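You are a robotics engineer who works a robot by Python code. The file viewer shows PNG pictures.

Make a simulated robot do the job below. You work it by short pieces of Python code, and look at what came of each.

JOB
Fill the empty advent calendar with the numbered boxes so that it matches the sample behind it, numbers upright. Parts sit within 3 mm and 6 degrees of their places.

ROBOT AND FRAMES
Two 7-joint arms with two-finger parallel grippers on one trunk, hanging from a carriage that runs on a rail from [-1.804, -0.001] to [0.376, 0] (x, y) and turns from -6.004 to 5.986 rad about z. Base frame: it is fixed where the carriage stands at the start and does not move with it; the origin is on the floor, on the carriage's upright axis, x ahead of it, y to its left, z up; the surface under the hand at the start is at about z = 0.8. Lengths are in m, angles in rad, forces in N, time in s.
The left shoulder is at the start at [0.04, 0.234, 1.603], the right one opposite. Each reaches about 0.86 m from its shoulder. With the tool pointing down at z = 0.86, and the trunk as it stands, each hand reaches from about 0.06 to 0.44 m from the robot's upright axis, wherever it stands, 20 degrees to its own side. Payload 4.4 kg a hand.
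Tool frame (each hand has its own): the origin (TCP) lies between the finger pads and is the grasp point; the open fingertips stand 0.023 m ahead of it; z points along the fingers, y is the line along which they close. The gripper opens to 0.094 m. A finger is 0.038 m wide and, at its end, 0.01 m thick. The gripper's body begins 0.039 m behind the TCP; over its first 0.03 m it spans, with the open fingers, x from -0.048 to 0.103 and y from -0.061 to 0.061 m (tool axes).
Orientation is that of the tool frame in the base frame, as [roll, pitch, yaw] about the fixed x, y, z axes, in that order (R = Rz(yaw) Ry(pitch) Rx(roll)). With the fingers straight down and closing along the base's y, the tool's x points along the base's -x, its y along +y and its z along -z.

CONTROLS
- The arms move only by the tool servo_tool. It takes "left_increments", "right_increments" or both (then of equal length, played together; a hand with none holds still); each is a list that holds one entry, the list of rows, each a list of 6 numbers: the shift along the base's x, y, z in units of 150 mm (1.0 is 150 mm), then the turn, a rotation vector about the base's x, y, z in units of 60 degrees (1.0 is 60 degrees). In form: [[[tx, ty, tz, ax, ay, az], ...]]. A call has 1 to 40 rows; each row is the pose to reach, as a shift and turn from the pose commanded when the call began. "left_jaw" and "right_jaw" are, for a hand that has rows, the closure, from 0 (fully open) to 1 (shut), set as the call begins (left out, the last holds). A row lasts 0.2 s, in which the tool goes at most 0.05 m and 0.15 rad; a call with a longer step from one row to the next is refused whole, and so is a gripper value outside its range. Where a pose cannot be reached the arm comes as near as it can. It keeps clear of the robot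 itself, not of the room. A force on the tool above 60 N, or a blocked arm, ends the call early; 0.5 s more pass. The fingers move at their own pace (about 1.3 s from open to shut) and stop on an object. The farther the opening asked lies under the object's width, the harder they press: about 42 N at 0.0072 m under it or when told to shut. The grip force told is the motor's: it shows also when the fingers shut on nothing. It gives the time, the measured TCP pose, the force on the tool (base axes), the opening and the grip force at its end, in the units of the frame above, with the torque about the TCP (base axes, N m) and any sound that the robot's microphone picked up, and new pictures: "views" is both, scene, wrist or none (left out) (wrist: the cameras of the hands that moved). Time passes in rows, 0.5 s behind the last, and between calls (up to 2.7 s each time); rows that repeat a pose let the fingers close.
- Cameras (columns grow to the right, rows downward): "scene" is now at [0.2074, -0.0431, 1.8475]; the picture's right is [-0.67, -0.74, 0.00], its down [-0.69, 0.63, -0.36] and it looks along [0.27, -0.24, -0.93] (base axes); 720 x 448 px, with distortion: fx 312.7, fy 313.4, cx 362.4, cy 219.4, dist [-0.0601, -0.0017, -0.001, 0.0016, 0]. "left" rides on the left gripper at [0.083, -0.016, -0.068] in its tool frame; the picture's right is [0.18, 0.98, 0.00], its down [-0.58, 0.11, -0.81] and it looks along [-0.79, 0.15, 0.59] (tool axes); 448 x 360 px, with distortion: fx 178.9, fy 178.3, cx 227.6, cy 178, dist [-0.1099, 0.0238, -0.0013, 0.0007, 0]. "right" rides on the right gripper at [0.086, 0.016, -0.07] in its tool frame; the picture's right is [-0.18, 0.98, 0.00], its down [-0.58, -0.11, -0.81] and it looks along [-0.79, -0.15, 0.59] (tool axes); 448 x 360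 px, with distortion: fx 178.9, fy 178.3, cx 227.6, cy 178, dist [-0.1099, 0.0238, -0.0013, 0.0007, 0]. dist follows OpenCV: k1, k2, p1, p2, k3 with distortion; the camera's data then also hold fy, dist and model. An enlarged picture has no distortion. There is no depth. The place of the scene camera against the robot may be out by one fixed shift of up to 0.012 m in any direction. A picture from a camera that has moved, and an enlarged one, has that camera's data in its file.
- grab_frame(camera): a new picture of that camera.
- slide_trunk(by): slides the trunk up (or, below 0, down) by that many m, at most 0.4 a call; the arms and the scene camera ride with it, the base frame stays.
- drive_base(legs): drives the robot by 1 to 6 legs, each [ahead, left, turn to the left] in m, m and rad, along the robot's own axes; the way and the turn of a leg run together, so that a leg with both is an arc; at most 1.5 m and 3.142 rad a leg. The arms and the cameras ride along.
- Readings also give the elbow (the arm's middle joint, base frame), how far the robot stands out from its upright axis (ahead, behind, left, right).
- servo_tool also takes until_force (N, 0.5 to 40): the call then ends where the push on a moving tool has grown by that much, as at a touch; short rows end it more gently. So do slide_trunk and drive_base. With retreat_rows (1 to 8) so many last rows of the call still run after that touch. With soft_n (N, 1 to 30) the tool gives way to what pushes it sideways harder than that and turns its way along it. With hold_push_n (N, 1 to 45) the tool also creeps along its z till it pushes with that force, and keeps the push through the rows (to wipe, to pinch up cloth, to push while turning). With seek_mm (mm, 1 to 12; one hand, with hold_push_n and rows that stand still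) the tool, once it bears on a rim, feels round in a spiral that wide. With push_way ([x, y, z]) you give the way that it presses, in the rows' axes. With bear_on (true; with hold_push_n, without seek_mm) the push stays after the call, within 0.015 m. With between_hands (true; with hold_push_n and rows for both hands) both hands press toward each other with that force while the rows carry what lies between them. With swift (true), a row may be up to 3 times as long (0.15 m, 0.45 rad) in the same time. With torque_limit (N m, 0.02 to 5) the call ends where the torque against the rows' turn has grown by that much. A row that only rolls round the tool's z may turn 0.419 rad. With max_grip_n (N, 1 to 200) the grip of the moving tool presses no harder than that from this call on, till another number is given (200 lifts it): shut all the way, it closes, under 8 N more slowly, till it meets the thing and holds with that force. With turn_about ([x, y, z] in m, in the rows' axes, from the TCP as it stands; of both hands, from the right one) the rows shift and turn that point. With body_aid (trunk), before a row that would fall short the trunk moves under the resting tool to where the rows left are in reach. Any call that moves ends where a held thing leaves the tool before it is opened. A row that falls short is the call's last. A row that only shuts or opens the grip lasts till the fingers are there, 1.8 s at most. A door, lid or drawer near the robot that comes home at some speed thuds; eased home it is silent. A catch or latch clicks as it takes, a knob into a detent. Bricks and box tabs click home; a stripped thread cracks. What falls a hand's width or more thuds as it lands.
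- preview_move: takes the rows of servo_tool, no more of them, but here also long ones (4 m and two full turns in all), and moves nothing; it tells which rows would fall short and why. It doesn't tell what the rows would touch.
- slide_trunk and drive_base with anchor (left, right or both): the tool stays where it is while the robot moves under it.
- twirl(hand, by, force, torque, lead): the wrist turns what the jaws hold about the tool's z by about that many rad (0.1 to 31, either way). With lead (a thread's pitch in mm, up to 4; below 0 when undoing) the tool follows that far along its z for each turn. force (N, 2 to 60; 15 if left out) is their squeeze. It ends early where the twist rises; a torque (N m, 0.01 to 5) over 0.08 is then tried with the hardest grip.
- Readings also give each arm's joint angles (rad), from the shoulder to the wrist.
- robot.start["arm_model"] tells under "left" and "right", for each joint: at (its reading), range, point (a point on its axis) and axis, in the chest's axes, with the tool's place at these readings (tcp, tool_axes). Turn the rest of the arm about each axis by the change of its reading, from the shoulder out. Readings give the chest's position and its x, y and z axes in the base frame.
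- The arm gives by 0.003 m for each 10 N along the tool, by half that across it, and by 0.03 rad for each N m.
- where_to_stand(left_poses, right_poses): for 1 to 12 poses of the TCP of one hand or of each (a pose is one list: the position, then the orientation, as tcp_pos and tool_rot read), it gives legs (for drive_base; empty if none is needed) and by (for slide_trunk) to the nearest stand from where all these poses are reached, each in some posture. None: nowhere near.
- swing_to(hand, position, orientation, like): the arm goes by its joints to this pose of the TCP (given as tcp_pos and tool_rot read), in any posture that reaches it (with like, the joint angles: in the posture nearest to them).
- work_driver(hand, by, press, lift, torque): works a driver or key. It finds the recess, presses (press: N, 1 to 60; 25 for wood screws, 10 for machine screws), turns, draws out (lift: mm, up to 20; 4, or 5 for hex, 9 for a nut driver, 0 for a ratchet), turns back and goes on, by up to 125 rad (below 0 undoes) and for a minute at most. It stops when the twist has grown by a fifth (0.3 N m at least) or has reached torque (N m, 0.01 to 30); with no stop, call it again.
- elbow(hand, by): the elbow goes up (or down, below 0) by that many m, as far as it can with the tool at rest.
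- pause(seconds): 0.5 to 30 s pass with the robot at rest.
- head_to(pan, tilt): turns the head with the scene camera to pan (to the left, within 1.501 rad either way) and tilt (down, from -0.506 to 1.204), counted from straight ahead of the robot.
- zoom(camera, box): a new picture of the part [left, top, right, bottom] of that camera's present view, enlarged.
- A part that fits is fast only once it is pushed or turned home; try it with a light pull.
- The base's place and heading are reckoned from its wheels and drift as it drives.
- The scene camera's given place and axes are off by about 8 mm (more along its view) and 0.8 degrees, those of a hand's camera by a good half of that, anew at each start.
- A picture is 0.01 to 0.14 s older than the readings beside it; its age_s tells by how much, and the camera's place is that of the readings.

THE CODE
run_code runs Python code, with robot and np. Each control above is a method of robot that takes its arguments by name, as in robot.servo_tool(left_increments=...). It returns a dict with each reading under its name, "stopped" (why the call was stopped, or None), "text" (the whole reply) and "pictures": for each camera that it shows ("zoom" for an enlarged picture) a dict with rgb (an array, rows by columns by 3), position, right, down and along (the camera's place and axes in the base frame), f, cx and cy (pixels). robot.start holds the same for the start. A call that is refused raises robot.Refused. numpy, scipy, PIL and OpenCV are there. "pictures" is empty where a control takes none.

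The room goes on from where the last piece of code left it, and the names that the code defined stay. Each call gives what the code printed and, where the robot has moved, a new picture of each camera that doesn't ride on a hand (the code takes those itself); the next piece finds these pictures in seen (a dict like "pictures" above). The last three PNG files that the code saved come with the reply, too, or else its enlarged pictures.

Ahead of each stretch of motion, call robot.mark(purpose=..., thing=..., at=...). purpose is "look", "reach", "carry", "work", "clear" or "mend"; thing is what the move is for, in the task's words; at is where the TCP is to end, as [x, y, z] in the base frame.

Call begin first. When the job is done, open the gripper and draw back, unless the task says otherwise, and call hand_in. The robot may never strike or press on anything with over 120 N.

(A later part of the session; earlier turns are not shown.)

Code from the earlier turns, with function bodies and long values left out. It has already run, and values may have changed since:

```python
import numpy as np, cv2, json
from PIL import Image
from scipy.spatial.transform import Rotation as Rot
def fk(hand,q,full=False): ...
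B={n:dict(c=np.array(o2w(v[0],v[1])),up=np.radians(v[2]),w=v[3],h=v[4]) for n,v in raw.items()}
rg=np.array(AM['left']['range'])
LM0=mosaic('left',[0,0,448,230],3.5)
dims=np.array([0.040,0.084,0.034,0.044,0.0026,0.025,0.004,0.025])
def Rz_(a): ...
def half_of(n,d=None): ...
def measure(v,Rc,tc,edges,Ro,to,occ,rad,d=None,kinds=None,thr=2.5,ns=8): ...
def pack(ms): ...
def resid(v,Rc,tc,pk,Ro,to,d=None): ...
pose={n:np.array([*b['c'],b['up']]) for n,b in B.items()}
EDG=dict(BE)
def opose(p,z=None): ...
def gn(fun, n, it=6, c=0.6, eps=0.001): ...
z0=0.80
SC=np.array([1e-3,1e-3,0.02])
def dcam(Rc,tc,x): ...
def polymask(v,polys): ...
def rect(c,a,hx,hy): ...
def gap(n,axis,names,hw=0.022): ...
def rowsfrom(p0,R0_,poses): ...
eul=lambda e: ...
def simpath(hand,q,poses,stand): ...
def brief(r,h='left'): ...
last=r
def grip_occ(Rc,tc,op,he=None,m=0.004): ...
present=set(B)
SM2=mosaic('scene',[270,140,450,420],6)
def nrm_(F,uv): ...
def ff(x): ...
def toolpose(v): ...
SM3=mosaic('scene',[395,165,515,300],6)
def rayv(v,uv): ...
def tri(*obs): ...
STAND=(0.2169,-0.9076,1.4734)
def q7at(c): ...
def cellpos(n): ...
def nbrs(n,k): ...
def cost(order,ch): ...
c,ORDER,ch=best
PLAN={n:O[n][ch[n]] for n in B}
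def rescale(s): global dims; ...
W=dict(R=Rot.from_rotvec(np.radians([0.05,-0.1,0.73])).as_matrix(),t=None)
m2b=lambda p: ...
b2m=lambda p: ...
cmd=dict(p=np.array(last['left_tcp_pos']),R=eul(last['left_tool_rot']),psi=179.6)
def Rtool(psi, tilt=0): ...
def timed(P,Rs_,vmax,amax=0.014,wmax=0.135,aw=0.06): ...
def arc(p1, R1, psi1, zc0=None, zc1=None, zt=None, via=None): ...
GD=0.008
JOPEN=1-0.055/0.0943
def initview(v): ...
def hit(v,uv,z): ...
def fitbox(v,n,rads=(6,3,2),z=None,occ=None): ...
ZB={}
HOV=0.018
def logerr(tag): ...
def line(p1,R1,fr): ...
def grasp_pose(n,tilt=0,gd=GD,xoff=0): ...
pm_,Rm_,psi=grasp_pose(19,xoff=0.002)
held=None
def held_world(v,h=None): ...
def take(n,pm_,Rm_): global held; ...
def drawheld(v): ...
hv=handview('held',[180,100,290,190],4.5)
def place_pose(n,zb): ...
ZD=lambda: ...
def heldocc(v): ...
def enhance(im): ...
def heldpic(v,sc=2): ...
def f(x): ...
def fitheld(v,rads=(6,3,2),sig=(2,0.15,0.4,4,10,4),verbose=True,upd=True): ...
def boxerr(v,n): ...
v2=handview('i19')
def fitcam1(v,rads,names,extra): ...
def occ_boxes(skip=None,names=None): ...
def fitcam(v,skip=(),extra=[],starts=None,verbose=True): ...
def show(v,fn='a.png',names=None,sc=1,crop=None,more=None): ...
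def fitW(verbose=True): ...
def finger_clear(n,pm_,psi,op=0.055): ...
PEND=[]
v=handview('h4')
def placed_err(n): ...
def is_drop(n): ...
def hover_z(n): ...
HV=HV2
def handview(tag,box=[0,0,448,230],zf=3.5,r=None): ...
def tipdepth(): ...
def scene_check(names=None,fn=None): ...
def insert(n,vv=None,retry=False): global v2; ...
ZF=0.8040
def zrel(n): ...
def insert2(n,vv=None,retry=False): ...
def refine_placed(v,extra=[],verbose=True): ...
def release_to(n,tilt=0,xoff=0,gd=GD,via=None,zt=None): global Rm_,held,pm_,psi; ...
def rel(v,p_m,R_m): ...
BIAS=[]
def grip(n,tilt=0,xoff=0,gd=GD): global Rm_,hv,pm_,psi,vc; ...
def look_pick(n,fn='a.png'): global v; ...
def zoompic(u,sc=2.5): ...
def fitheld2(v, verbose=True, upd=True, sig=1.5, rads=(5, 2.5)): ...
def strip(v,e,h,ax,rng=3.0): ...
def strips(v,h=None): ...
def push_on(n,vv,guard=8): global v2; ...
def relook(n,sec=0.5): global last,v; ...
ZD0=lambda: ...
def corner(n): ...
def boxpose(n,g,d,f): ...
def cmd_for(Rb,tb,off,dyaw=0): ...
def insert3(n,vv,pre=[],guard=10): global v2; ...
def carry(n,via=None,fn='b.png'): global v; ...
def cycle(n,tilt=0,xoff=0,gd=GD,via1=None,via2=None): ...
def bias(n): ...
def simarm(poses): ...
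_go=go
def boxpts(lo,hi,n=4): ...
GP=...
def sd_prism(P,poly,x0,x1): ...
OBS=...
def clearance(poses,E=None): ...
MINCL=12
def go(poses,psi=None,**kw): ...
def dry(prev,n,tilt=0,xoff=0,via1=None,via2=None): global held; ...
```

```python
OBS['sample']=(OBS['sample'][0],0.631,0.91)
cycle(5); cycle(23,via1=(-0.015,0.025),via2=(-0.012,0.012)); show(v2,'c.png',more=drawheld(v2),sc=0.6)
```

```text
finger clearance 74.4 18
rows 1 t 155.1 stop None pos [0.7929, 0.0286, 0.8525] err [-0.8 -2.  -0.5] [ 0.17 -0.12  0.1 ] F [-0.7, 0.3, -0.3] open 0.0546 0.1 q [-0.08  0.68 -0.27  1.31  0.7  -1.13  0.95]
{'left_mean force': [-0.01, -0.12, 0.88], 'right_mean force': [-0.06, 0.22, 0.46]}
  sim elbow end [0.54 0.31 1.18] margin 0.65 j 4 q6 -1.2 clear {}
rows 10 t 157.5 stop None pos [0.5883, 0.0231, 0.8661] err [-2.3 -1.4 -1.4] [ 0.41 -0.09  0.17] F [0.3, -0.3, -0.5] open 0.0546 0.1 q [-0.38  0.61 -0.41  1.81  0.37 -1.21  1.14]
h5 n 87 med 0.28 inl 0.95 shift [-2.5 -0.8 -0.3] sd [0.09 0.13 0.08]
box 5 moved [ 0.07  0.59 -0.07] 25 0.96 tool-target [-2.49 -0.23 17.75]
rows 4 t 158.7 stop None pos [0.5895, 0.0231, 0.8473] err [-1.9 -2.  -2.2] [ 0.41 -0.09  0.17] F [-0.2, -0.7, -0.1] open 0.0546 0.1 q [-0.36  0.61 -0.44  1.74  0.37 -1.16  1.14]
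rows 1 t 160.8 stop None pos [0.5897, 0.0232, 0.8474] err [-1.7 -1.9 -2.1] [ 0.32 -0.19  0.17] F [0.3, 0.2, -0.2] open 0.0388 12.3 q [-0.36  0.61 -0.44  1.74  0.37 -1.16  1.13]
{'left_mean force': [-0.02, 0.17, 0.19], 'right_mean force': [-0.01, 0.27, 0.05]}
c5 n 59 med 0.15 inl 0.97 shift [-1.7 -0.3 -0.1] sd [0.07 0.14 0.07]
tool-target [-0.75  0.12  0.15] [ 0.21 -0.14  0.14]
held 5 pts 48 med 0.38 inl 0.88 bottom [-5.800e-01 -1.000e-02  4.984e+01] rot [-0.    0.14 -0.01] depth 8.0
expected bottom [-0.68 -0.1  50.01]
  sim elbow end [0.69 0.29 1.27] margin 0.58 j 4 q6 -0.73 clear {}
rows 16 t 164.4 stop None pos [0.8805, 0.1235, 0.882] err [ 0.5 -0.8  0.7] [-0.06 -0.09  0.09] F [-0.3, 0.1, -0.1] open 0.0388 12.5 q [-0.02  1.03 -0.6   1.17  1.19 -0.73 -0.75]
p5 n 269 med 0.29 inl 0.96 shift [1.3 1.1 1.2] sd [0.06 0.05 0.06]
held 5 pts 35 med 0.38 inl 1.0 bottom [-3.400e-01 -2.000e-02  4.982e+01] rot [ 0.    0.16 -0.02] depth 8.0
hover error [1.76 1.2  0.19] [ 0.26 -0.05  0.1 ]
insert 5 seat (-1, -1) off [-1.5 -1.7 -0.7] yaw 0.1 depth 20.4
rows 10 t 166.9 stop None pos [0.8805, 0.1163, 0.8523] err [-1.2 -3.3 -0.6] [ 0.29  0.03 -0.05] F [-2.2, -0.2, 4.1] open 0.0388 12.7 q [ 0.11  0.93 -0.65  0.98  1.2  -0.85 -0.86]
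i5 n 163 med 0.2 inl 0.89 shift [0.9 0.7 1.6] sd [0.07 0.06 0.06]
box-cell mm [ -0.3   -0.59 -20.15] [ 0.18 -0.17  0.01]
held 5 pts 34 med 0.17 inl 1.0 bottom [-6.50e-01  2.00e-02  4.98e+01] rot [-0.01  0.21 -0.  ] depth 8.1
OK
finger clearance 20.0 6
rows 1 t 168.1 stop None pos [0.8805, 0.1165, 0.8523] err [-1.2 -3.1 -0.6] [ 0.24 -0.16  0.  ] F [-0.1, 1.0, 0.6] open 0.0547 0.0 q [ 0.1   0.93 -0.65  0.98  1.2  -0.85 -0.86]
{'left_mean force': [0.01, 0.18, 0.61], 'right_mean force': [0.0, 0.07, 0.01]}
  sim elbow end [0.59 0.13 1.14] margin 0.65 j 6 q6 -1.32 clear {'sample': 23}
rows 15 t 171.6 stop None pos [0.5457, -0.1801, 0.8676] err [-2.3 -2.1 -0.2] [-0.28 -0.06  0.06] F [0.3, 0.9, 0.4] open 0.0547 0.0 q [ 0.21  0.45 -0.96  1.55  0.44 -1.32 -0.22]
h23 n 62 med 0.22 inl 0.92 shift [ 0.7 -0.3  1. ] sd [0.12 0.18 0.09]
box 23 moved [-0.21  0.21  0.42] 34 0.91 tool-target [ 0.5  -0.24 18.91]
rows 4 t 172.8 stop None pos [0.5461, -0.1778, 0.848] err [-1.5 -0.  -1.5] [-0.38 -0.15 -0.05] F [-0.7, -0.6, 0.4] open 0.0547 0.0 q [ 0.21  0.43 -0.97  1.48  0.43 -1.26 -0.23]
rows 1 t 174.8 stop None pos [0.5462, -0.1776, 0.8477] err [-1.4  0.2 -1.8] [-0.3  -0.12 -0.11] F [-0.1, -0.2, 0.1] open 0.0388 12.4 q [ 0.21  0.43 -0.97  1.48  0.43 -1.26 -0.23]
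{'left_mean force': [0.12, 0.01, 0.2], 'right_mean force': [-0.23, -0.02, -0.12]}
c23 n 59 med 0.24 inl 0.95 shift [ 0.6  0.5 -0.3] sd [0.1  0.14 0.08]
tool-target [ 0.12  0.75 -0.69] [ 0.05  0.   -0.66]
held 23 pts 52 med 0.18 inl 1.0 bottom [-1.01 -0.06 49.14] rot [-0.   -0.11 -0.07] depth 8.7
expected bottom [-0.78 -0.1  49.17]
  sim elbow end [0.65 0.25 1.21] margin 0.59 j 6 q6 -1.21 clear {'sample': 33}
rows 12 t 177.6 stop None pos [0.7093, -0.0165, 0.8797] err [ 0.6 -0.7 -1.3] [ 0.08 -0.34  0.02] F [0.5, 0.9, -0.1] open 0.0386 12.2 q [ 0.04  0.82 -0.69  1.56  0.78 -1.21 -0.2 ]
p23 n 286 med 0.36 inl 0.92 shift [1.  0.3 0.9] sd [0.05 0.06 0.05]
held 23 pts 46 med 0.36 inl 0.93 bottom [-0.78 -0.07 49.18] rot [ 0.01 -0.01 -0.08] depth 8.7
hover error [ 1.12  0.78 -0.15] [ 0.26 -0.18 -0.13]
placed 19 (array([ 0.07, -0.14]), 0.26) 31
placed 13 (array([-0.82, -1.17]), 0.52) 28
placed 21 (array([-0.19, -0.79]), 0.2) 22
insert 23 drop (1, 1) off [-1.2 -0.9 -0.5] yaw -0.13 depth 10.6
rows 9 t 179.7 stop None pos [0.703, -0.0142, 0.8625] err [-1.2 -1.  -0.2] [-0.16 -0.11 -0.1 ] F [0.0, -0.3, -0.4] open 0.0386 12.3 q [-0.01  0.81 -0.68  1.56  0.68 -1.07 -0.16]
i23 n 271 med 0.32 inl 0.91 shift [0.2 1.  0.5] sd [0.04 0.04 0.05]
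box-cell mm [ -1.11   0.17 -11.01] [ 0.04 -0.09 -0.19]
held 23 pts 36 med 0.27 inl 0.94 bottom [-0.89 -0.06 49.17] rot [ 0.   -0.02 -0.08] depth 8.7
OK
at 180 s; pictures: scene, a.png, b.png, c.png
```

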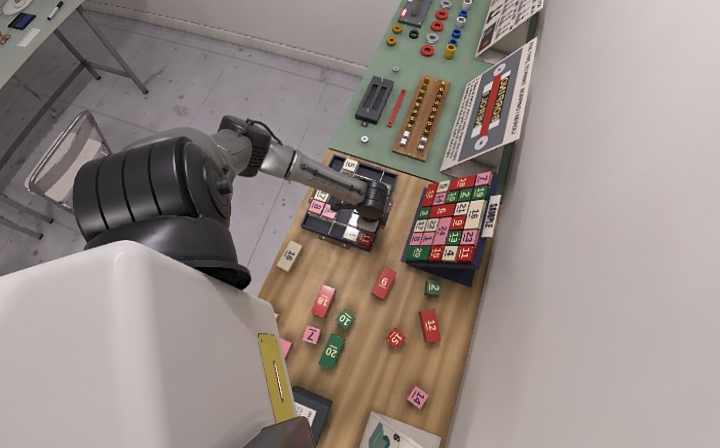

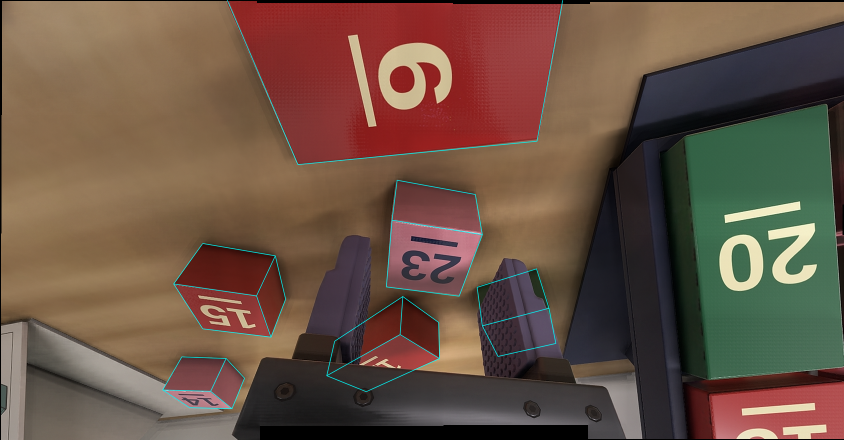

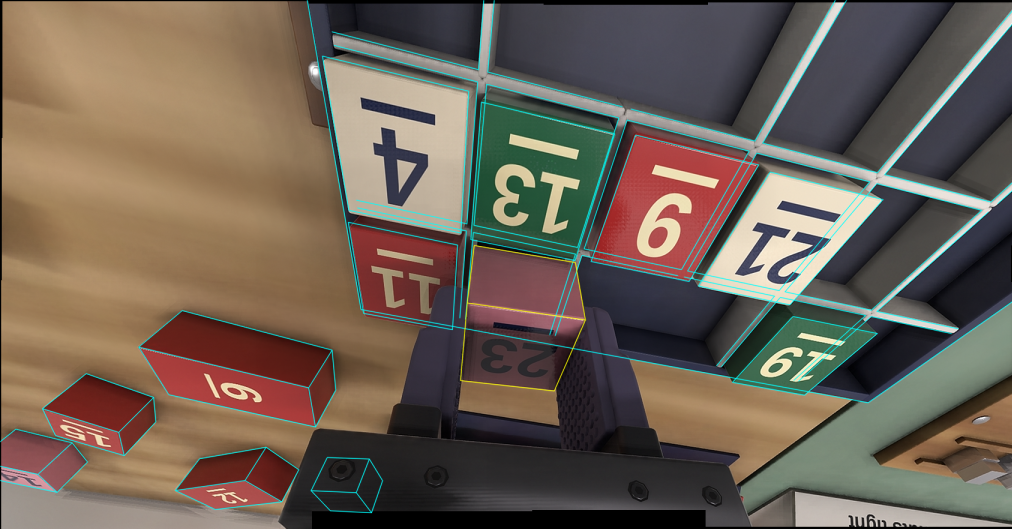

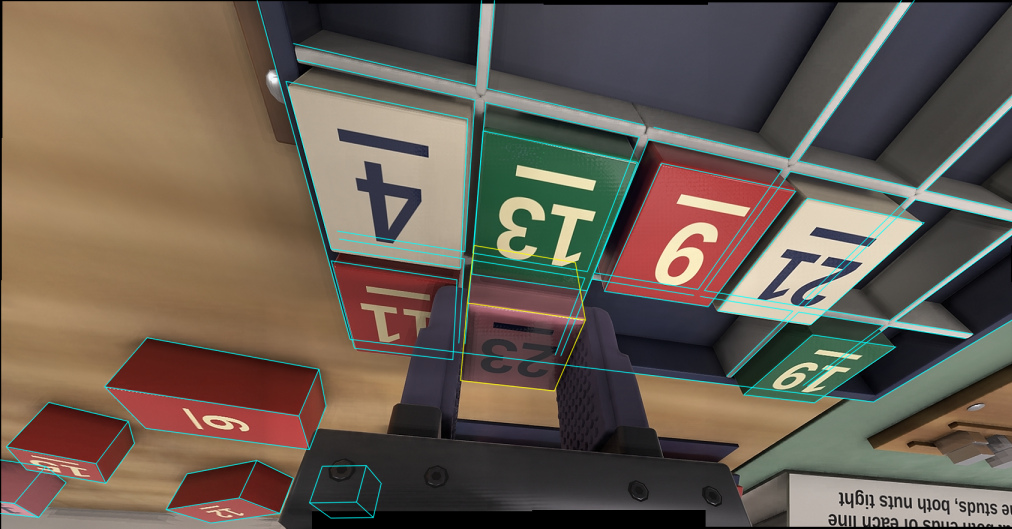

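```python
def let_go():
    global held,vs,LASTM
    m=held['n']; dr=is_drop(m); Rb,tb=held_world(v2); pose[m]=np.r_[tb[:2],np.arctan2(Rb[1,0],Rb[0,0])]; ZB[m]=ZF; held=None; PEND.append(m); present.add(m); LASTM=m
    robot.mark(purpose='clear',thing='box %d'%m,at=(cmd['p']+[0,0,0.03]).tolist())
    r=go([(cmd['p'],cmd['R'])],jaw=JOPEN); assert r['left_opening']>0.05
    if not dr: return True
    vs=handview('s%d'%m); vs['R'],vs['t']=v2['R'].copy(),v2['t'].copy(); fitcam(vs,skip=PEND,starts=[(0,0,0)])
    p=np.r_[pose[m],ZF]; S4=np.r_[SC,1e-3]; go_=grip_occ(vs['R'],vs['t'],vs['open'],m=0.001)+occ_boxes(m,present); c=np.r_[cellpos(m),pose['T'][2],ZF]
    for rad in (8,4,2.5):
        pk=pack(measure(vs,vs['R'],vs['t'],EDG[m],*opose(p,p[3]),go_,rad,kinds=('top',),thr=1.2,ns=10))
        x,r_,C=gn(lambda x:(resid(vs,vs['R'],vs['t'],pk,*opose(p+x*S4,p[3]+x[3]*1e-3)),(p+x*S4-c)/S4*[1.5,1.5,1,1]),4,c=1.2); p=p+x*S4
    e=(p-c)/S4; print('seated',m,np.round(e,2),'pts',int((np.abs(r_)<1.5).sum()),'of',len(r_))
    ok=np.abs(e[:2]).max()<2 and abs(e[3])<1.5 and (np.abs(r_)<1.5).sum()>=14
    show(vs,'s.png',crop=(500,150,1250,760),names=[m])
    return ok
def reach(n,tilt=0,xoff=0,gd=GD,via=None,zt=None):
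    global pm_,Rm_,psi
    pm_,Rm_,psi=grasp_pose(n,tilt,gd,xoff); d,m2=finger_clear(n,pm_,psi); print('finger clearance',round(d*1000,1),m2); assert d>0.003
    robot.mark(purpose='reach',thing='box %d'%n,at=m2b(pm_).tolist())
    ph=m2b(pm_+[0,0,HOV+0.02*abs(np.sin(np.radians(tilt)))]); 
    ps=arc(ph,W['R']@Rm_,psi,zc0=max(0.868,cmd['p'][2]+0.012),zc1=ph[2]+0.004,zt=zt or 0.888,via=via)
    r=go(ps,psi); logerr('h%d'%n); assert r['stopped'] is None; return r
def cycle(n,tilt=0,xoff=0,gd=GD,via1=None,via2=None):
    if held is not None: assert let_go()
    reach(n,tilt,xoff,gd,via=via1); assert look_pick(n); grip(n,tilt,xoff,gd); assert carry(n,via=via2); ok=insert3(n,v); print('OK' if ok else 'NOT OK'); assert ok
cycle(15); print(let_go())
```

```text
rows 1 t 180.5 stop None pos [0.703, -0.0143, 0.8625] err [-1.2 -1.1 -0.2] [-0.16 -0.11 -0.1 ] F [0.2, -0.3, -0.4] open 0.0546 0.1 q [-0.01  0.81 -0.68  1.56  0.67 -1.07 -0.16]
{'left_mean force': [0.01, -0.47, -0.31], 'right_mean force': [-0.08, -0.05, -0.29]}
s23 n 287 med 0.33 inl 0.91 shift [-0.1  0.  -0.2] sd [0.04 0.04 0.04]
seated 23 [ 0.38 -0.04  0.35  0.68] pts 25 of 28
finger clearance 38.6 12
  sim elbow end [0.53 0.11 1.11] margin 0.56 j 6 q6 -1.41 clear {'sample': 46}
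rows 12 t 183.3 stop None pos [0.4248, -0.189, 0.865] err [ 0.3 -0.8 -3.1] [ 0.   -0.31 -0.13] F [0.2, -0.1, 0.1] open 0.0546 0.1 q [ 0.13  0.28 -1.06  1.58  0.25 -1.4  -0.1 ]
h15 n 54 med 0.26 inl 0.98 shift [ 1.1 -0.8 -0.3] sd [0.32 0.32 0.38]
box 15 moved [ 0.19 -0.5   0.44] 37 1.0 tool-target [ 0.95 -0.53 17.48]
rows 4 t 184.5 stop None pos [0.4247, -0.1891, 0.8495] err [ 0.3 -0.5 -0.7] [ 0.08 -0.16 -0.13] F [1.0, -0.3, 0.7] open 0.0546 0.1 q [ 0.13  0.26 -1.06  1.52  0.25 -1.35 -0.11]
rows 1 t 186.4 stop None pos [0.4244, -0.1893, 0.8494] err [-0.  -0.7 -0.8] [ 0.08 -0.16 -0.13] F [-0.5, -0.2, 0.0] open 0.0387 11.9 q [ 0.13  0.26 -1.06  1.51  0.25 -1.35 -0.11]
{'left_mean force': [0.17, -0.06, -0.01], 'right_mean force': [-0.11, 0.04, -0.01]}
c15 n 49 med 0.16 inl 0.98 shift [ 1.  -0.4  0.5] sd [0.38 0.28 0.37]
tool-target [0.57 0.15 0.31] [ 0.2  -0.14 -0.71]
held 15 pts 41 med 0.3 inl 1.0 bottom [-0.5  -0.17 50.29] rot [ 0.07 -0.1  -0.05] depth 7.6
expected bottom [-0.6  -0.1  50.17]
  sim elbow end [0.64 0.34 1.26] margin 0.5 j 6 q6 -0.85 clear {}
rows 15 t 189.9 stop None pos [0.6569, 0.0772, 0.8807] err [-0.1 -1.9 -1.5] [-0.1   0.08 -0.06] F [0.1, 0.0, -0.4] open 0.0387 12.5 q [-0.32  1.   -0.67  1.8   0.46 -0.85  0.12]
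p15 n 352 med 0.25 inl 0.97 shift [1.3 0.6 0.3] sd [0.06 0.04 0.05]
held 15 pts 44 med 0.38 inl 1.0 bottom [-0.37 -0.17 50.3 ] rot [ 0.06 -0.01 -0.05] depth 7.6
hover error [ 0.54  0.02 -0.09] [-0.02  0.13 -0.12]
insert 15 seat (-1, -1) off [-0.9 -0.5 -0.3] yaw -0.12 depth 20.4
rows 10 t 192.2 stop None pos [0.6596, 0.0738, 0.8517] err [-0.3 -1.8 -2.4] [-0.2  -0.28 -0.05] F [1.4, 0.2, 0.1] open 0.0387 12.9 q [-0.22  0.94 -0.73  1.67  0.6  -0.89 -0.01]
i15 n 257 med 0.19 inl 0.94 shift [ 1.7  0.9 -0.6] sd [0.04 0.05 0.06]
box-cell mm [ 8.600e-01  1.000e-02 -2.135e+01] [-0.17 -0.2  -0.23]
held 15 pts 31 med 0.31 inl 1.0 bottom [-0.73 -0.18 50.28] rot [ 0.07 -0.15 -0.06] depth 7.6
OK
rows 1 t 193.0 stop None pos [0.6597, 0.0735, 0.8515] err [-0.2 -2.1 -2.6] [-0.09 -0.16 -0.05] F [-0.4, -0.2, 0.1] open 0.0548 0.1 q [-0.21  0.94 -0.73  1.67  0.61 -0.9  -0.01]
{'left_mean force': [-0.08, 0.14, 0.39], 'right_mean force': [-0.03, -0.17, 0.19]}
True
at 193 s; pictures: scene, s.png, a.png, b.png
```

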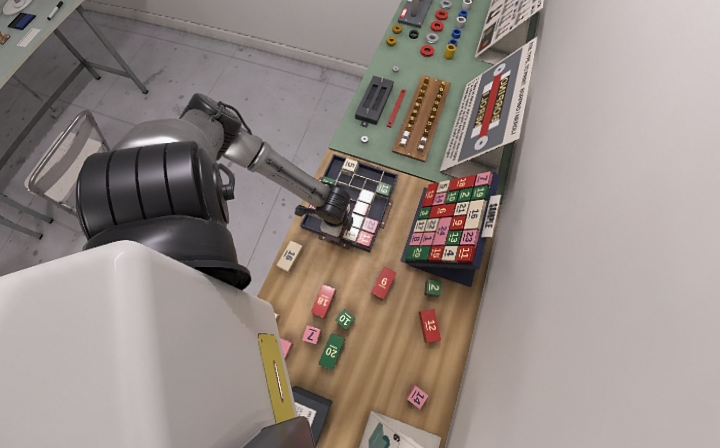

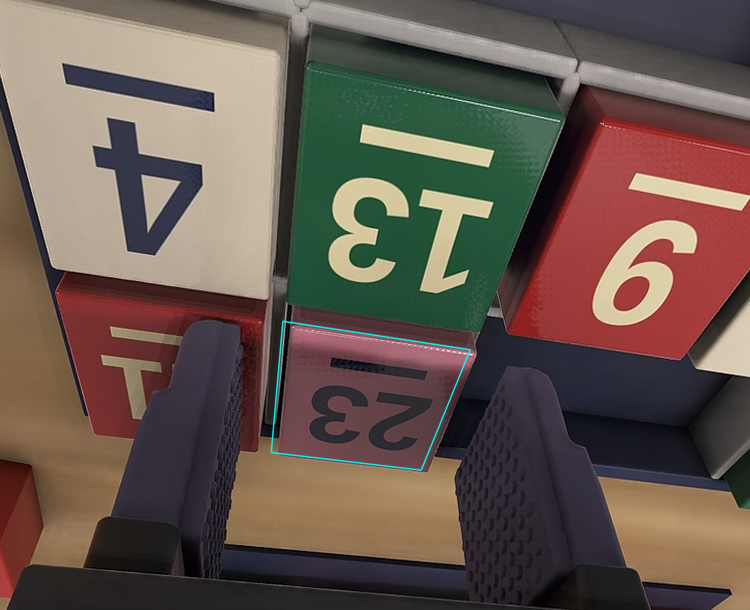

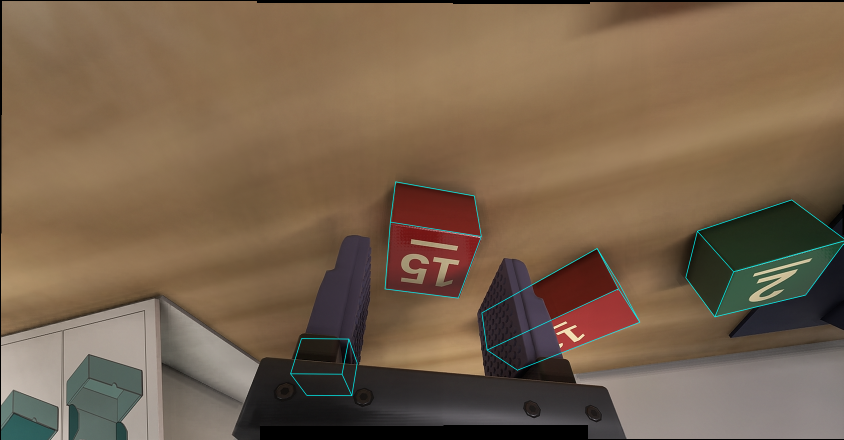

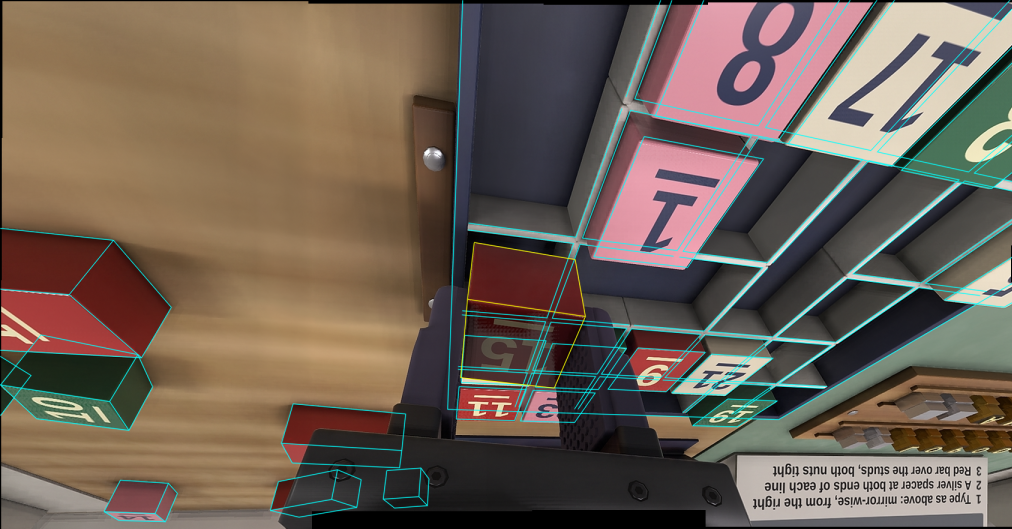

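```python
def box_inl(v,n):
    pk=pack(measure(v,v['R'],v['t'],EDG[n],*opose(pose[n]),occ_boxes(n,present)+grip_occ(v['R'],v['t'],v['open']),2.5))
    if pk is None: return 0,0
    r=resid(v,v['R'],v['t'],pk,*opose(pose[n])); return len(r),float((np.abs(r)<1.2).mean())
def look_pick(n,fn='a.png'):
    global v
    v=handview('h%d'%n); initview(v); fitcam(v,skip=PEND); p,nn,inl=fitbox(v,n,rads=(4,2.5,2)); d=(p-pose[n])/SC
    old=pose[n].copy(); pose[n]=p; nn,inl=box_inl(v,n)
    Rt,tt=toolpose(v); print('box',n,'moved',np.round(d,2),nn,round(inl,2),'tool-target',np.round((tt-pm_)*1000,2))
    ok=nn>=24 and inl>0.75 and np.abs(d).max()<2 and np.abs(v['t']-v['t0']).max()<0.005
    if fn: show(v,fn,sc=0.5 if ok else 1)
    if not ok: pose[n]=old
    return ok
def grip(n,tilt=0,xoff=0,gd=GD):
    global pm_,Rm_,psi,hv,vc
    old=pm_.copy(); pm_,Rm_,psi=grasp_pose(n,tilt,gd,xoff); p1,R1=rel(v,pm_,Rm_)
    w=np.array([0.45,0.45,0.6]); p1=w*p1+(1-w)*m2b(pm_); dz=cmd['p'][2]-p1[2]; k=int(np.ceil(dz/0.0049))
    r=go(line(p1,R1,[(min(1,0.7*(i+1)),(i+1)/k) for i in range(k)]),psi,until_force=5)
    assert r['stopped'] is None
    r=go([(cmd['p'],cmd['R'])],jaw=1,max_grip_n=15 if B[n]['w']*B[n]['h']==1 else 20); logerr('c%d'%n)
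    assert 0.036<r['left_opening']<0.0415
    vc=handview('c%d'%n); initview(vc); vc['t']=vc['t']+0.6*(v['t']-v['t0']); good=False; t00,R00=vc['t'].copy(),vc['R'].copy()
    try:
        fitcam(vc,skip=[n]+PEND,extra=occ_boxes(None,[n]),starts=[(0,0,0),(1.5,1.5,0),(-1.5,-1.5,0)]); good=vc['sd'][2]<0.3 and vc['sd'][:2].max()<0.5 and np.abs(vc['t']-t00).max()<0.004
    except Exception as ex: print('no landmarks')
    if not good: vc['t'],vc['R']=t00,R00
    elif vc['sd'][:3].max()<0.15: HV.append(vc)
    Rt,tt=toolpose(vc); print('tool-target',good,np.round((tt-pm_)*1000,2),np.round(np.degrees(Rot.from_matrix(Rt@Rm_.T).as_rotvec()),2))
    take(n,pm_,Rm_); t=Rt.T@(np.array([*pose[n][:2],z0])-tt); t[1]=-0.0001; held['t']=t
    hv=handview('held',[165,52,305,205] if B[n]['w']*B[n]['h']==2 else [178,85,292,198] if tilt else [178,95,292,192],4.5)
    h,inl=fitheld(hv,(7,4,2.5,2),sig=(1.3,0.15,0.3 if good else 0.7,6,8,6)); print('expected bottom',np.round(t*1000,2))
    Image.fromarray(heldpic(hv,1)).save('h.png'); assert inl>0.7
cycle(7); cycle(6,via1=(-0.005,0.01)); show(v2,'c.png',more=drawheld(v2),sc=0.6)
```

```text
finger clearance 13.5 18
  sim elbow end [0.47 0.31 1.16] margin 0.5 j 4 q6 -1.27 clear {}
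rows 12 t 195.9 stop None pos [0.3525, 0.0285, 0.8666] err [-0.6 -0.9 -1.1] [-0.05 -0.06 -0.13] F [-0.3, 0.5, 0.5] open 0.0548 0.0 q [-0.43  0.49 -0.94  1.9  -0.09 -1.27  0.44]
h7 n 101 med 0.14 inl 0.93 shift [0.9 0.2 0.4] sd [0.11 0.13 0.17]
box 7 moved [-0.31  0.47 -0.31] 37 0.84 tool-target [ 0.5   0.02 18.48]
rows 4 t 197.1 stop None pos [0.3518, 0.0299, 0.8486] err [-0.7  0.1 -0.9] [-0.05 -0.06 -0.13] F [0.1, -0.6, 0.1] open 0.0548 0.1 q [-0.42  0.47 -0.94  1.83 -0.09 -1.22  0.44]
rows 1 t 199.0 stop None pos [0.3519, 0.0299, 0.8484] err [-0.6  0.1 -1.1] [-0.05 -0.06 -0.13] F [1.1, -0.4, 1.0] open 0.0388 12.1 q [-0.42  0.47 -0.94  1.83 -0.09 -1.22  0.44]
{'left_mean force': [0.07, 0.11, -0.22], 'right_mean force': [-0.1, -0.23, 0.08]}
c7 n 63 med 0.2 inl 1.0 shift [1.1 1.  0.3] sd [0.11 0.19 0.14]
tool-target True [ 0.4   1.11 -0.  ] [ 0.11  0.27 -0.06]
held 7 pts 38 med 0.39 inl 1.0 bottom [-1.63 -0.06 49.83] rot [-0.02 -0.28 -0.  ] depth 8.0
expected bottom [-1.2  -0.1  49.86]
  sim elbow end [0.65 0.17 1.18] margin 0.44 j 4 q6 -1.23 clear {}
rows 19 t 203.4 stop None pos [0.8863, -0.011, 0.8798] err [ 0.2 -1.1 -2. ] [ 0.17 -0.12 -0.23] F [0.3, 0.4, -0.6] open 0.0388 12.7 q [ 0.22  0.62 -0.16  0.95  0.82 -1.23  0.61]
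p7 n 173 med 0.2 inl 0.94 shift [ 0.6 -0.   0. ] sd [0.13 0.08 0.11]
held 7 pts 37 med 0.24 inl 0.97 bottom [-1.830e+00 -2.000e-02  4.976e+01] rot [-0.03 -0.3   0.  ] depth 8.1
hover error [ 1.05 -0.78 -0.55] [ 0.02  0.16 -0.31]
insert 7 seat (-1, 1) off [-0.3  0.4  0.2] yaw -0.31 depth 20.4
rows 10 t 205.9 stop None pos [0.8814, -0.0127, 0.8529] err [-0.2 -0.  -1.1] [ 0.11  0.1  -0.03] F [-0.1, -0.5, -0.1] open 0.0388 12.9 q [ 0.25  0.58 -0.22  0.88  0.69 -1.14  0.67]
i7 n 139 med 0.32 inl 0.93 shift [ 1.7 -1.3 -0.1] sd [0.08 0.06 0.07]
box-cell mm [  0.37  -0.12 -21.38] [0.25 0.46 0.13]
held 7 pts 26 med 0.65 inl 1.0 bottom [-1.59e+00 -4.00e-02  4.98e+01] rot [-0.02 -0.38  0.  ] depth 8.1
OK
rows 1 t 206.7 stop None pos [0.881, -0.0115, 0.8529] err [-0.6  1.2 -1.1] [ 0.11  0.21 -0.03] F [0.1, 0.3, -1.0] open 0.0549 0.1 q [ 0.25  0.58 -0.22  0.88  0.69 -1.14  0.67]
{'left_mean force': [-0.02, 0.41, 0.31], 'right_mean force': [0.05, 0.09, -0.26]}
finger clearance 81.0 2
  sim elbow end [0.5  0.2  1.11] margin 0.57 j 6 q6 -1.4 clear {'sample': 34}
rows 12 t 209.5 stop None pos [0.5562, -0.1114, 0.8666] err [ 0.4 -1.6 -1.1] [ 0.08 -0.13  0.19] F [-0.1, 0.5, -0.7] open 0.0549 0.1 q [-0.15  0.32 -0.47  1.68  0.22 -1.4   1.26]
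h6 n 133 med 0.25 inl 0.89 shift [-0.4 -2.2  1.4] sd [0.1  0.08 0.12]
box 6 moved [-0.08  0.02  0.19] 28 0.93 tool-target [-0.85 -1.34 18.9 ]
rows 4 t 210.8 stop None pos [0.5545, -0.1102, 0.8493] err [-1.6 -1.   0.1] [ 0.1  -0.01  0.19] F [0.9, 0.0, -0.6] open 0.0549 0.0 q [-0.14  0.32 -0.49  1.62  0.22 -1.34  1.26]
rows 1 t 212.4 stop None pos [0.5545, -0.1098, 0.8492] err [-1.6 -0.6 -0. ] [ 0.08 -0.13  0.19] F [0.4, 0.2, -0.5] open 0.0384 19.7 q [-0.14  0.32 -0.49  1.62  0.22 -1.34  1.26]
{'left_mean force': [0.15, 0.21, -0.02], 'right_mean force': [0.03, -0.07, 0.07]}
c6 n 91 med 0.2 inl 0.96 shift [0.  1.4 0.4] sd [0.14 0.29 0.18]
tool-target True [-0.19  0.62  0.23] [ 0.03  0.27 -0.26]
held 6 pts 43 med 0.32 inl 0.86 bottom [-0.64 -0.08 49.97] rot [-0.   -0.02  0.01] depth 7.9
expected bottom [-0.52 -0.1  50.09]
  sim elbow end [0.67 0.31 1.27] margin 0.51 j 6 q6 -0.78 clear {'sample': 37}
rows 17 t 216.3 stop None pos [0.7899, 0.0981, 0.8805] err [-0.2 -1.2 -1.1] [ 0.05 -0.05 -0.05] F [-0.8, -0.6, -0.9] open 0.0384 19.5 q [-0.15  1.06 -0.63  1.49  0.86 -0.78 -0.3 ]
p6 n 143 med 0.28 inl 0.92 shift [ 1.4  1.4 -1.1] sd [0.07 0.08 0.06]
held 6 pts 41 med 0.33 inl 0.8 bottom [-0.43 -0.08 49.95] rot [-0.01 -0.05  0.03] depth 7.9
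hover error [ 0.81  0.18 -1.25] [-0.25 -0.1  -0.11]
placed 15 (array([ 1.05, -0.24]), -0.18) 29
insert 6 seat (-1, -1) off [-1.4 -0.9  0.6] yaw -0.11 depth 20.4
rows 10 t 218.8 stop None pos [0.7927, 0.0972, 0.8535] err [-0.  -0.6 -1. ] [-0.01 -0.45 -0.02] F [0.5, 0.2, -0.7] open 0.0382 19.6 q [-0.07  0.98 -0.67  1.35  0.97 -0.82 -0.45]
i6 n 147 med 0.35 inl 0.89 shift [ 1.1  0.6 -0.5] sd [0.05 0.05 0.04]
box-cell mm [  0.27  -0.44 -20.52] [-0.04 -0.4  -0.16]
held 6 pts 30 med 0.41 inl 0.97 bottom [-0.92 -0.1  49.94] rot [ 0.   -0.17  0.01] depth 7.9
OK
at 219 s; pictures: scene, h.png, b.png, c.png
```

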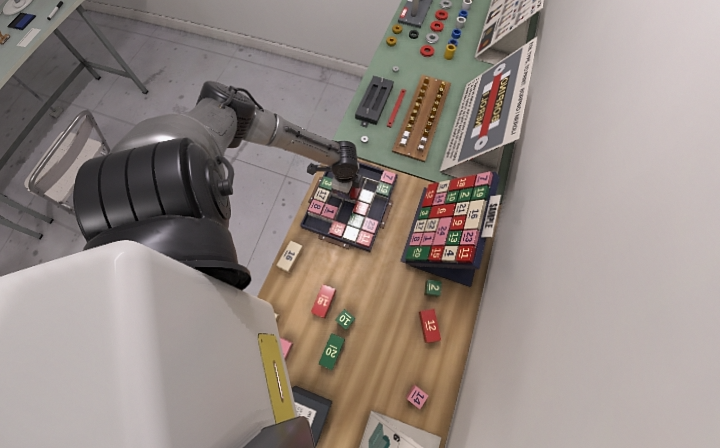

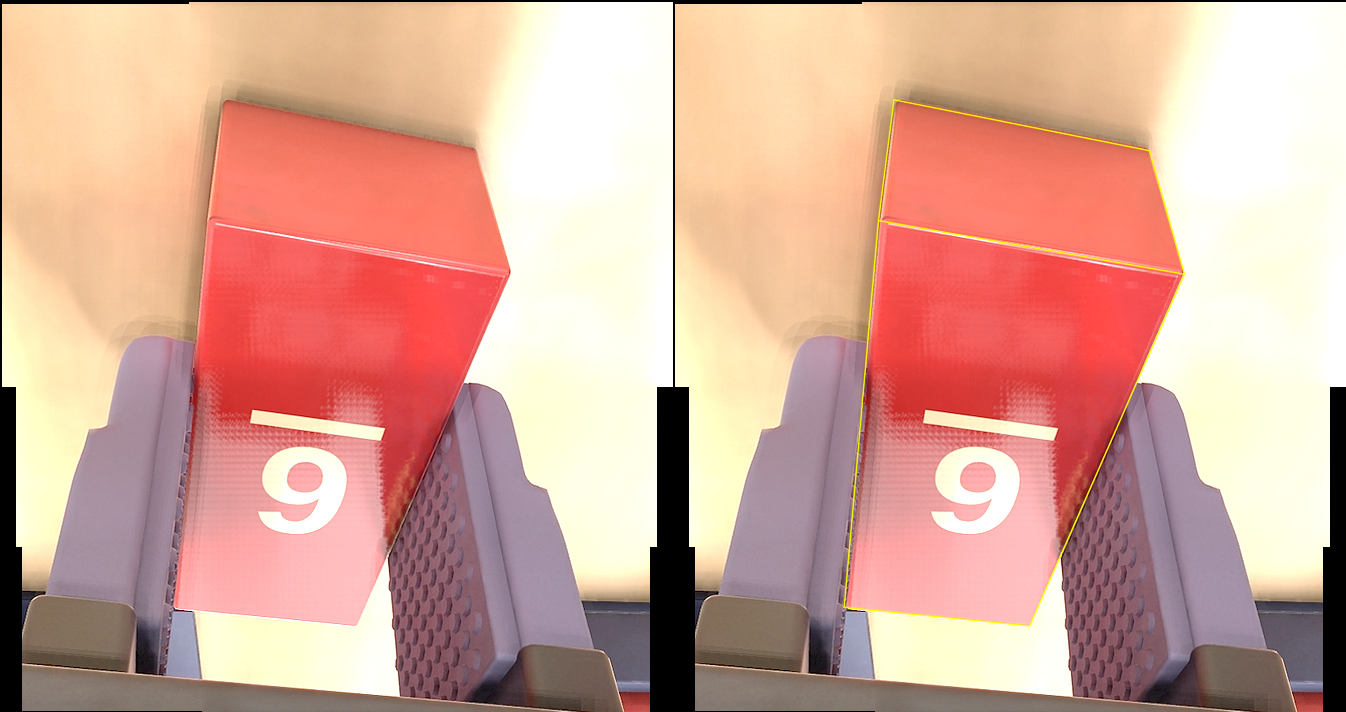

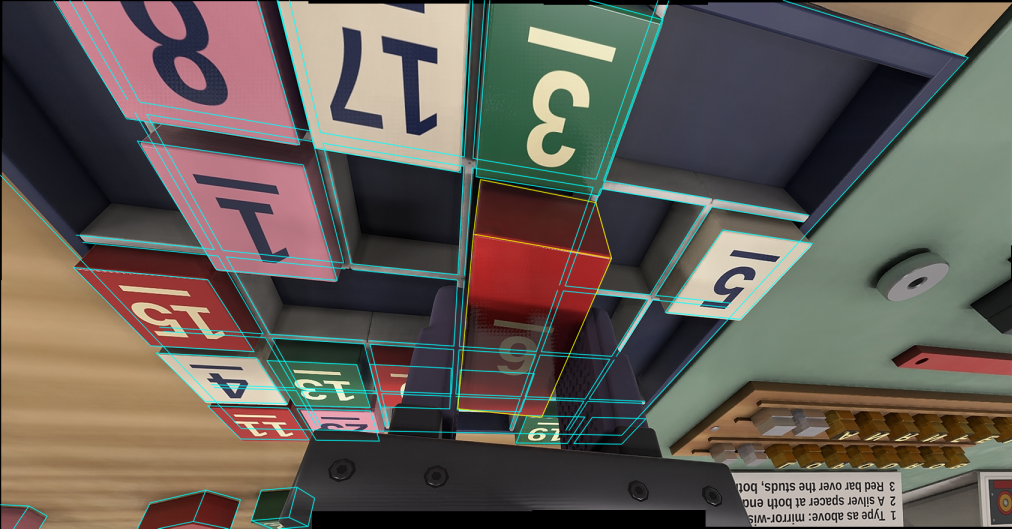

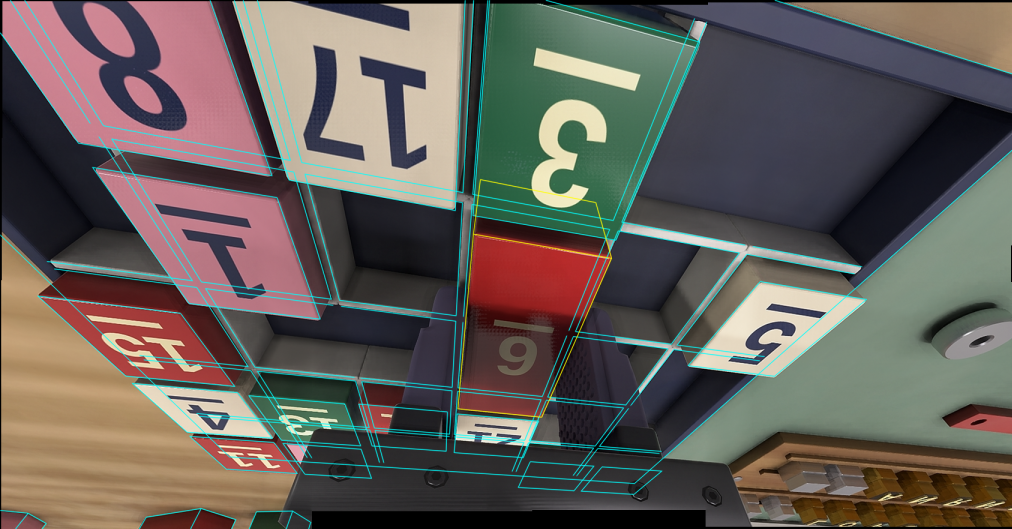

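```python
print(PEND)
cycle(20); cycle(22); print(let_go()); print(PEND)
```

```text
[11, 17, 5, 23, 7]
rows 1 t 219.5 stop None pos [0.7928, 0.0973, 0.8533] err [ 0.1 -0.5 -1.2] [-0.19  0.08  0.04] F [-0.4, -0.7, 0.5] open 0.0543 0.2 q [-0.06  0.98 -0.67  1.34  0.98 -0.82 -0.46]
{'left_mean force': [0.11, -0.12, -0.02], 'right_mean force': [0.02, 0.18, 0.22]}
finger clearance 45.9 10
  sim elbow end [0.53 0.2  1.12] margin 0.54 j 4 q6 -1.37 clear {}
rows 17 t 223.2 stop None pos [0.3311, -0.0382, 0.865] err [-1.7 -0.7 -2.9] [-0.09 -0.18  0.06] F [0.1, -0.7, 0.2] open 0.0543 0.1 q [-0.03  0.46 -1.36  1.82  0.06 -1.36 -0.9 ]
h20 n 103 med 0.27 inl 0.99 shift [-0.5 -0.2 -0.2] sd [0.09 0.05 0.09]
box 20 moved [ 0.01 -0.33  0.62] 32 0.94 tool-target [-0.28 -0.44 17.54]
rows 4 t 224.4 stop None pos [0.3309, -0.0394, 0.848] err [-2.  -1.7 -2.1] [-0.08 -0.06  0.06] F [-0.4, -0.1, 1.1] open 0.0543 0.0 q [-0.03  0.44 -1.36  1.76  0.06 -1.31 -0.9 ]
rows 1 t 225.6 stop None pos [0.3309, -0.0393, 0.848] err [-2.  -1.6 -2.1] [-0.08 -0.06  0.06] F [0.0, -0.7, -0.2] open 0.0385 19.2 q [-0.03  0.44 -1.36  1.76  0.06 -1.31 -0.9 ]
{'left_mean force': [-0.2, 0.14, 0.27], 'right_mean force': [0.13, -0.16, 0.08]}
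c20 n 55 med 0.21 inl 0.82 shift [ 0.3 -1.3  0.1] sd [0.08 0.06 0.09]
tool-target True [ 0.18 -1.24  0.27] [-0.02 -0.03 -0.69]
held 20 pts 35 med 0.44 inl 1.0 bottom [-0.24 -0.21 50.21] rot [ 0.05 -0.05 -0.12] depth 7.7
expected bottom [-0.26 -0.1  50.13]
  sim elbow end [0.65 0.36 1.29] margin 0.43 j 4 q6 -0.75 clear {}
rows 19 t 229.9 stop None pos [0.6549, 0.1416, 0.8814] err [-1.8 -1.6 -1. ] [-0.05 -0.16  0.05] F [-0.4, 0.1, 0.3] open 0.0383 18.4 q [-0.44  1.09 -0.66  1.8   0.43 -0.75  0.18]
p20 n 237 med 0.23 inl 0.96 shift [ 0.  -0.4 -0.4] sd [0.06 0.04 0.08]
held 20 pts 36 med 0.63 inl 0.89 bottom [-0.18 -0.23 50.22] rot [ 0.06 -0.08 -0.14] depth 7.6
hover error [-0.61 -0.97 -0.75] [ 0.13 -0.09 -0.17]
insert 20 drop (-1, -1) off [0.1 0.2 0.6] yaw -0.17 depth 11.6
rows 9 t 232.1 stop None pos [0.661, 0.142, 0.8623] err [ 0.2 -0.9 -1.2] [ 0.01 -0.05  0.02] F [-1.2, -1.1, 0.0] open 0.0383 17.9 q [-0.35  1.07 -0.73  1.71  0.61 -0.74  0.04]
i20 n 174 med 0.25 inl 0.92 shift [-0.2  0.3 -0.1] sd [0.08 0.04 0.09]
box-cell mm [ -0.2    1.1  -11.89] [ 0.24 -0.02 -0.06]
held 20 pts 33 med 0.42 inl 0.94 bottom [-0.38 -0.23 50.25] rot [ 0.06  0.06 -0.15] depth 7.6
OK
rows 1 t 232.8 stop None pos [0.6611, 0.1421, 0.8623] err [ 0.3 -0.8 -1.2] [ 0.01 -0.05  0.02] F [0.8, 0.0, -1.0] open 0.0545 0.2 q [-0.35  1.07 -0.73  1.71  0.61 -0.74  0.04]
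{'left_mean force': [0.25, 0.06, -0.06], 'right_mean force': [0.05, -0.19, -0.04]}
s20 n 153 med 0.23 inl 0.93 shift [0.4 0.1 0.2] sd [0.07 0.05 0.09]
seated 20 [ 0.19 -0.13 -0.12  0.12] pts 38 of 38
finger clearance 31.4 24
  sim elbow end [0.48 0.39 1.22] margin 0.43 j 1 q6 -1.02 clear {}
rows 11 t 235.4 stop None pos [0.3491, 0.157, 0.8649] err [-0.3 -1.8 -2.6] [-0.18 -0.08  0.18] F [0.6, -0.9, 0.4] open 0.0545 0.0 q [-0.71  0.65 -0.86  1.92 -0.23 -1.02  0.4 ]
h22 n 161 med 0.19 inl 0.94 shift [ 0.4 -0.7 -1.5] sd [0.07 0.1  0.08]
box 22 moved [-0.05  0.2   0.03] 43 1.0 tool-target [ 0.54 -0.84 16.62]
rows 4 t 236.6 stop None pos [0.3489, 0.1602, 0.8482] err [-0.2  0.9 -2.1] [-0.18 -0.08  0.18] F [0.3, 0.1, 0.3] open 0.0545 0.0 q [-0.69  0.63 -0.86  1.85 -0.23 -0.98  0.39]
rows 1 t 238.7 stop None pos [0.3488, 0.1605, 0.8483] err [-0.3  1.2 -2. ] [-0.18 -0.08  0.18] F [0.4, -0.2, -0.4] open 0.0389 12.4 q [-0.69  0.63 -0.86  1.85 -0.23 -0.98  0.39]
{'left_mean force': [0.02, 0.1, 0.07], 'right_mean force': [-0.02, -0.01, -0.02]}
c22 n 104 med 0.29 inl 0.99 shift [ 0.   1.1 -0.6] sd [0.19 0.13 0.11]
tool-target True [ 0.13  0.95 -0.6 ] [-0.05  0.09  0.06]
held 22 pts 42 med 0.38 inl 1.0 bottom [-0.95 -0.13 49.24] rot [ 0.05 -0.2  -0.06] depth 8.6
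expected bottom [-0.91 -0.1  49.27]
  sim elbow end [0.58 0.34 1.21] margin 0.37 j 1 q6 -1.14 clear {}
rows 19 t 242.9 stop None pos [0.7453, 0.1162, 0.8786] err [-0.4 -0.5 -3.1] [ 0.2  -0.28 -0.08] F [-0.5, -0.6, 0.1] open 0.0389 11.7 q [-0.42  0.74 -0.12  1.61  0.56 -1.14  1.09]
p22 n 171 med 0.32 inl 0.92 shift [ 0.  -0.7 -1. ] sd [0.06 0.08 0.08]
held 22 pts 30 med 0.23 inl 1.0 bottom [-1.18 -0.14 49.22] rot [ 0.05 -0.29 -0.06] depth 8.6
hover error [-0.02 -1.24 -1.06] [ 0.01  0.2  -0.17]
insert 22 drop (1, -1) off [0.3 1.  1.3] yaw -0.17 depth 10.6
rows 9 t 245.1 stop None pos [0.7472, 0.1198, 0.8628] err [-1.9 -1.5 -1.5] [ 0.1  -0.04 -0.09] F [0.2, 0.1, -0.7] open 0.0389 12.4 q [-0.4   0.74 -0.11  1.51  0.73 -1.06  0.95]
i22 n 163 med 0.27 inl 0.88 shift [ 0.5 -0.1  0.6] sd [0.07 0.07 0.06]
box-cell mm [-0.02  0.07 -9.74] [-0.14  0.41 -0.31]
held 22 pts 27 med 0.61 inl 1.0 bottom [-1.04 -0.14 49.24] rot [ 0.05 -0.31 -0.06] depth 8.6
OK
rows 1 t 245.9 stop None pos [0.7472, 0.1196, 0.8628] err [-1.9 -1.7 -1.5] [ 0.1  -0.04 -0.09] F [0.6, 0.3, -0.2] open 0.0548 0.0 q [-0.4   0.74 -0.11  1.51  0.73 -1.06  0.95]
{'left_mean force': [-0.24, 0.0, 0.09], 'right_mean force': [0.47, -0.04, -0.04]}
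s22 n 154 med 0.28 inl 0.88 shift [0.4 0.  0.3] sd [0.09 0.08 0.07]
seated 22 [-0.31  0.11 -0.2   0.77] pts 37 of 37
True
[11, 17, 5, 23, 7, 6, 20, 22]
at 246 s; pictures: scene, h.png, b.png, s.png
```

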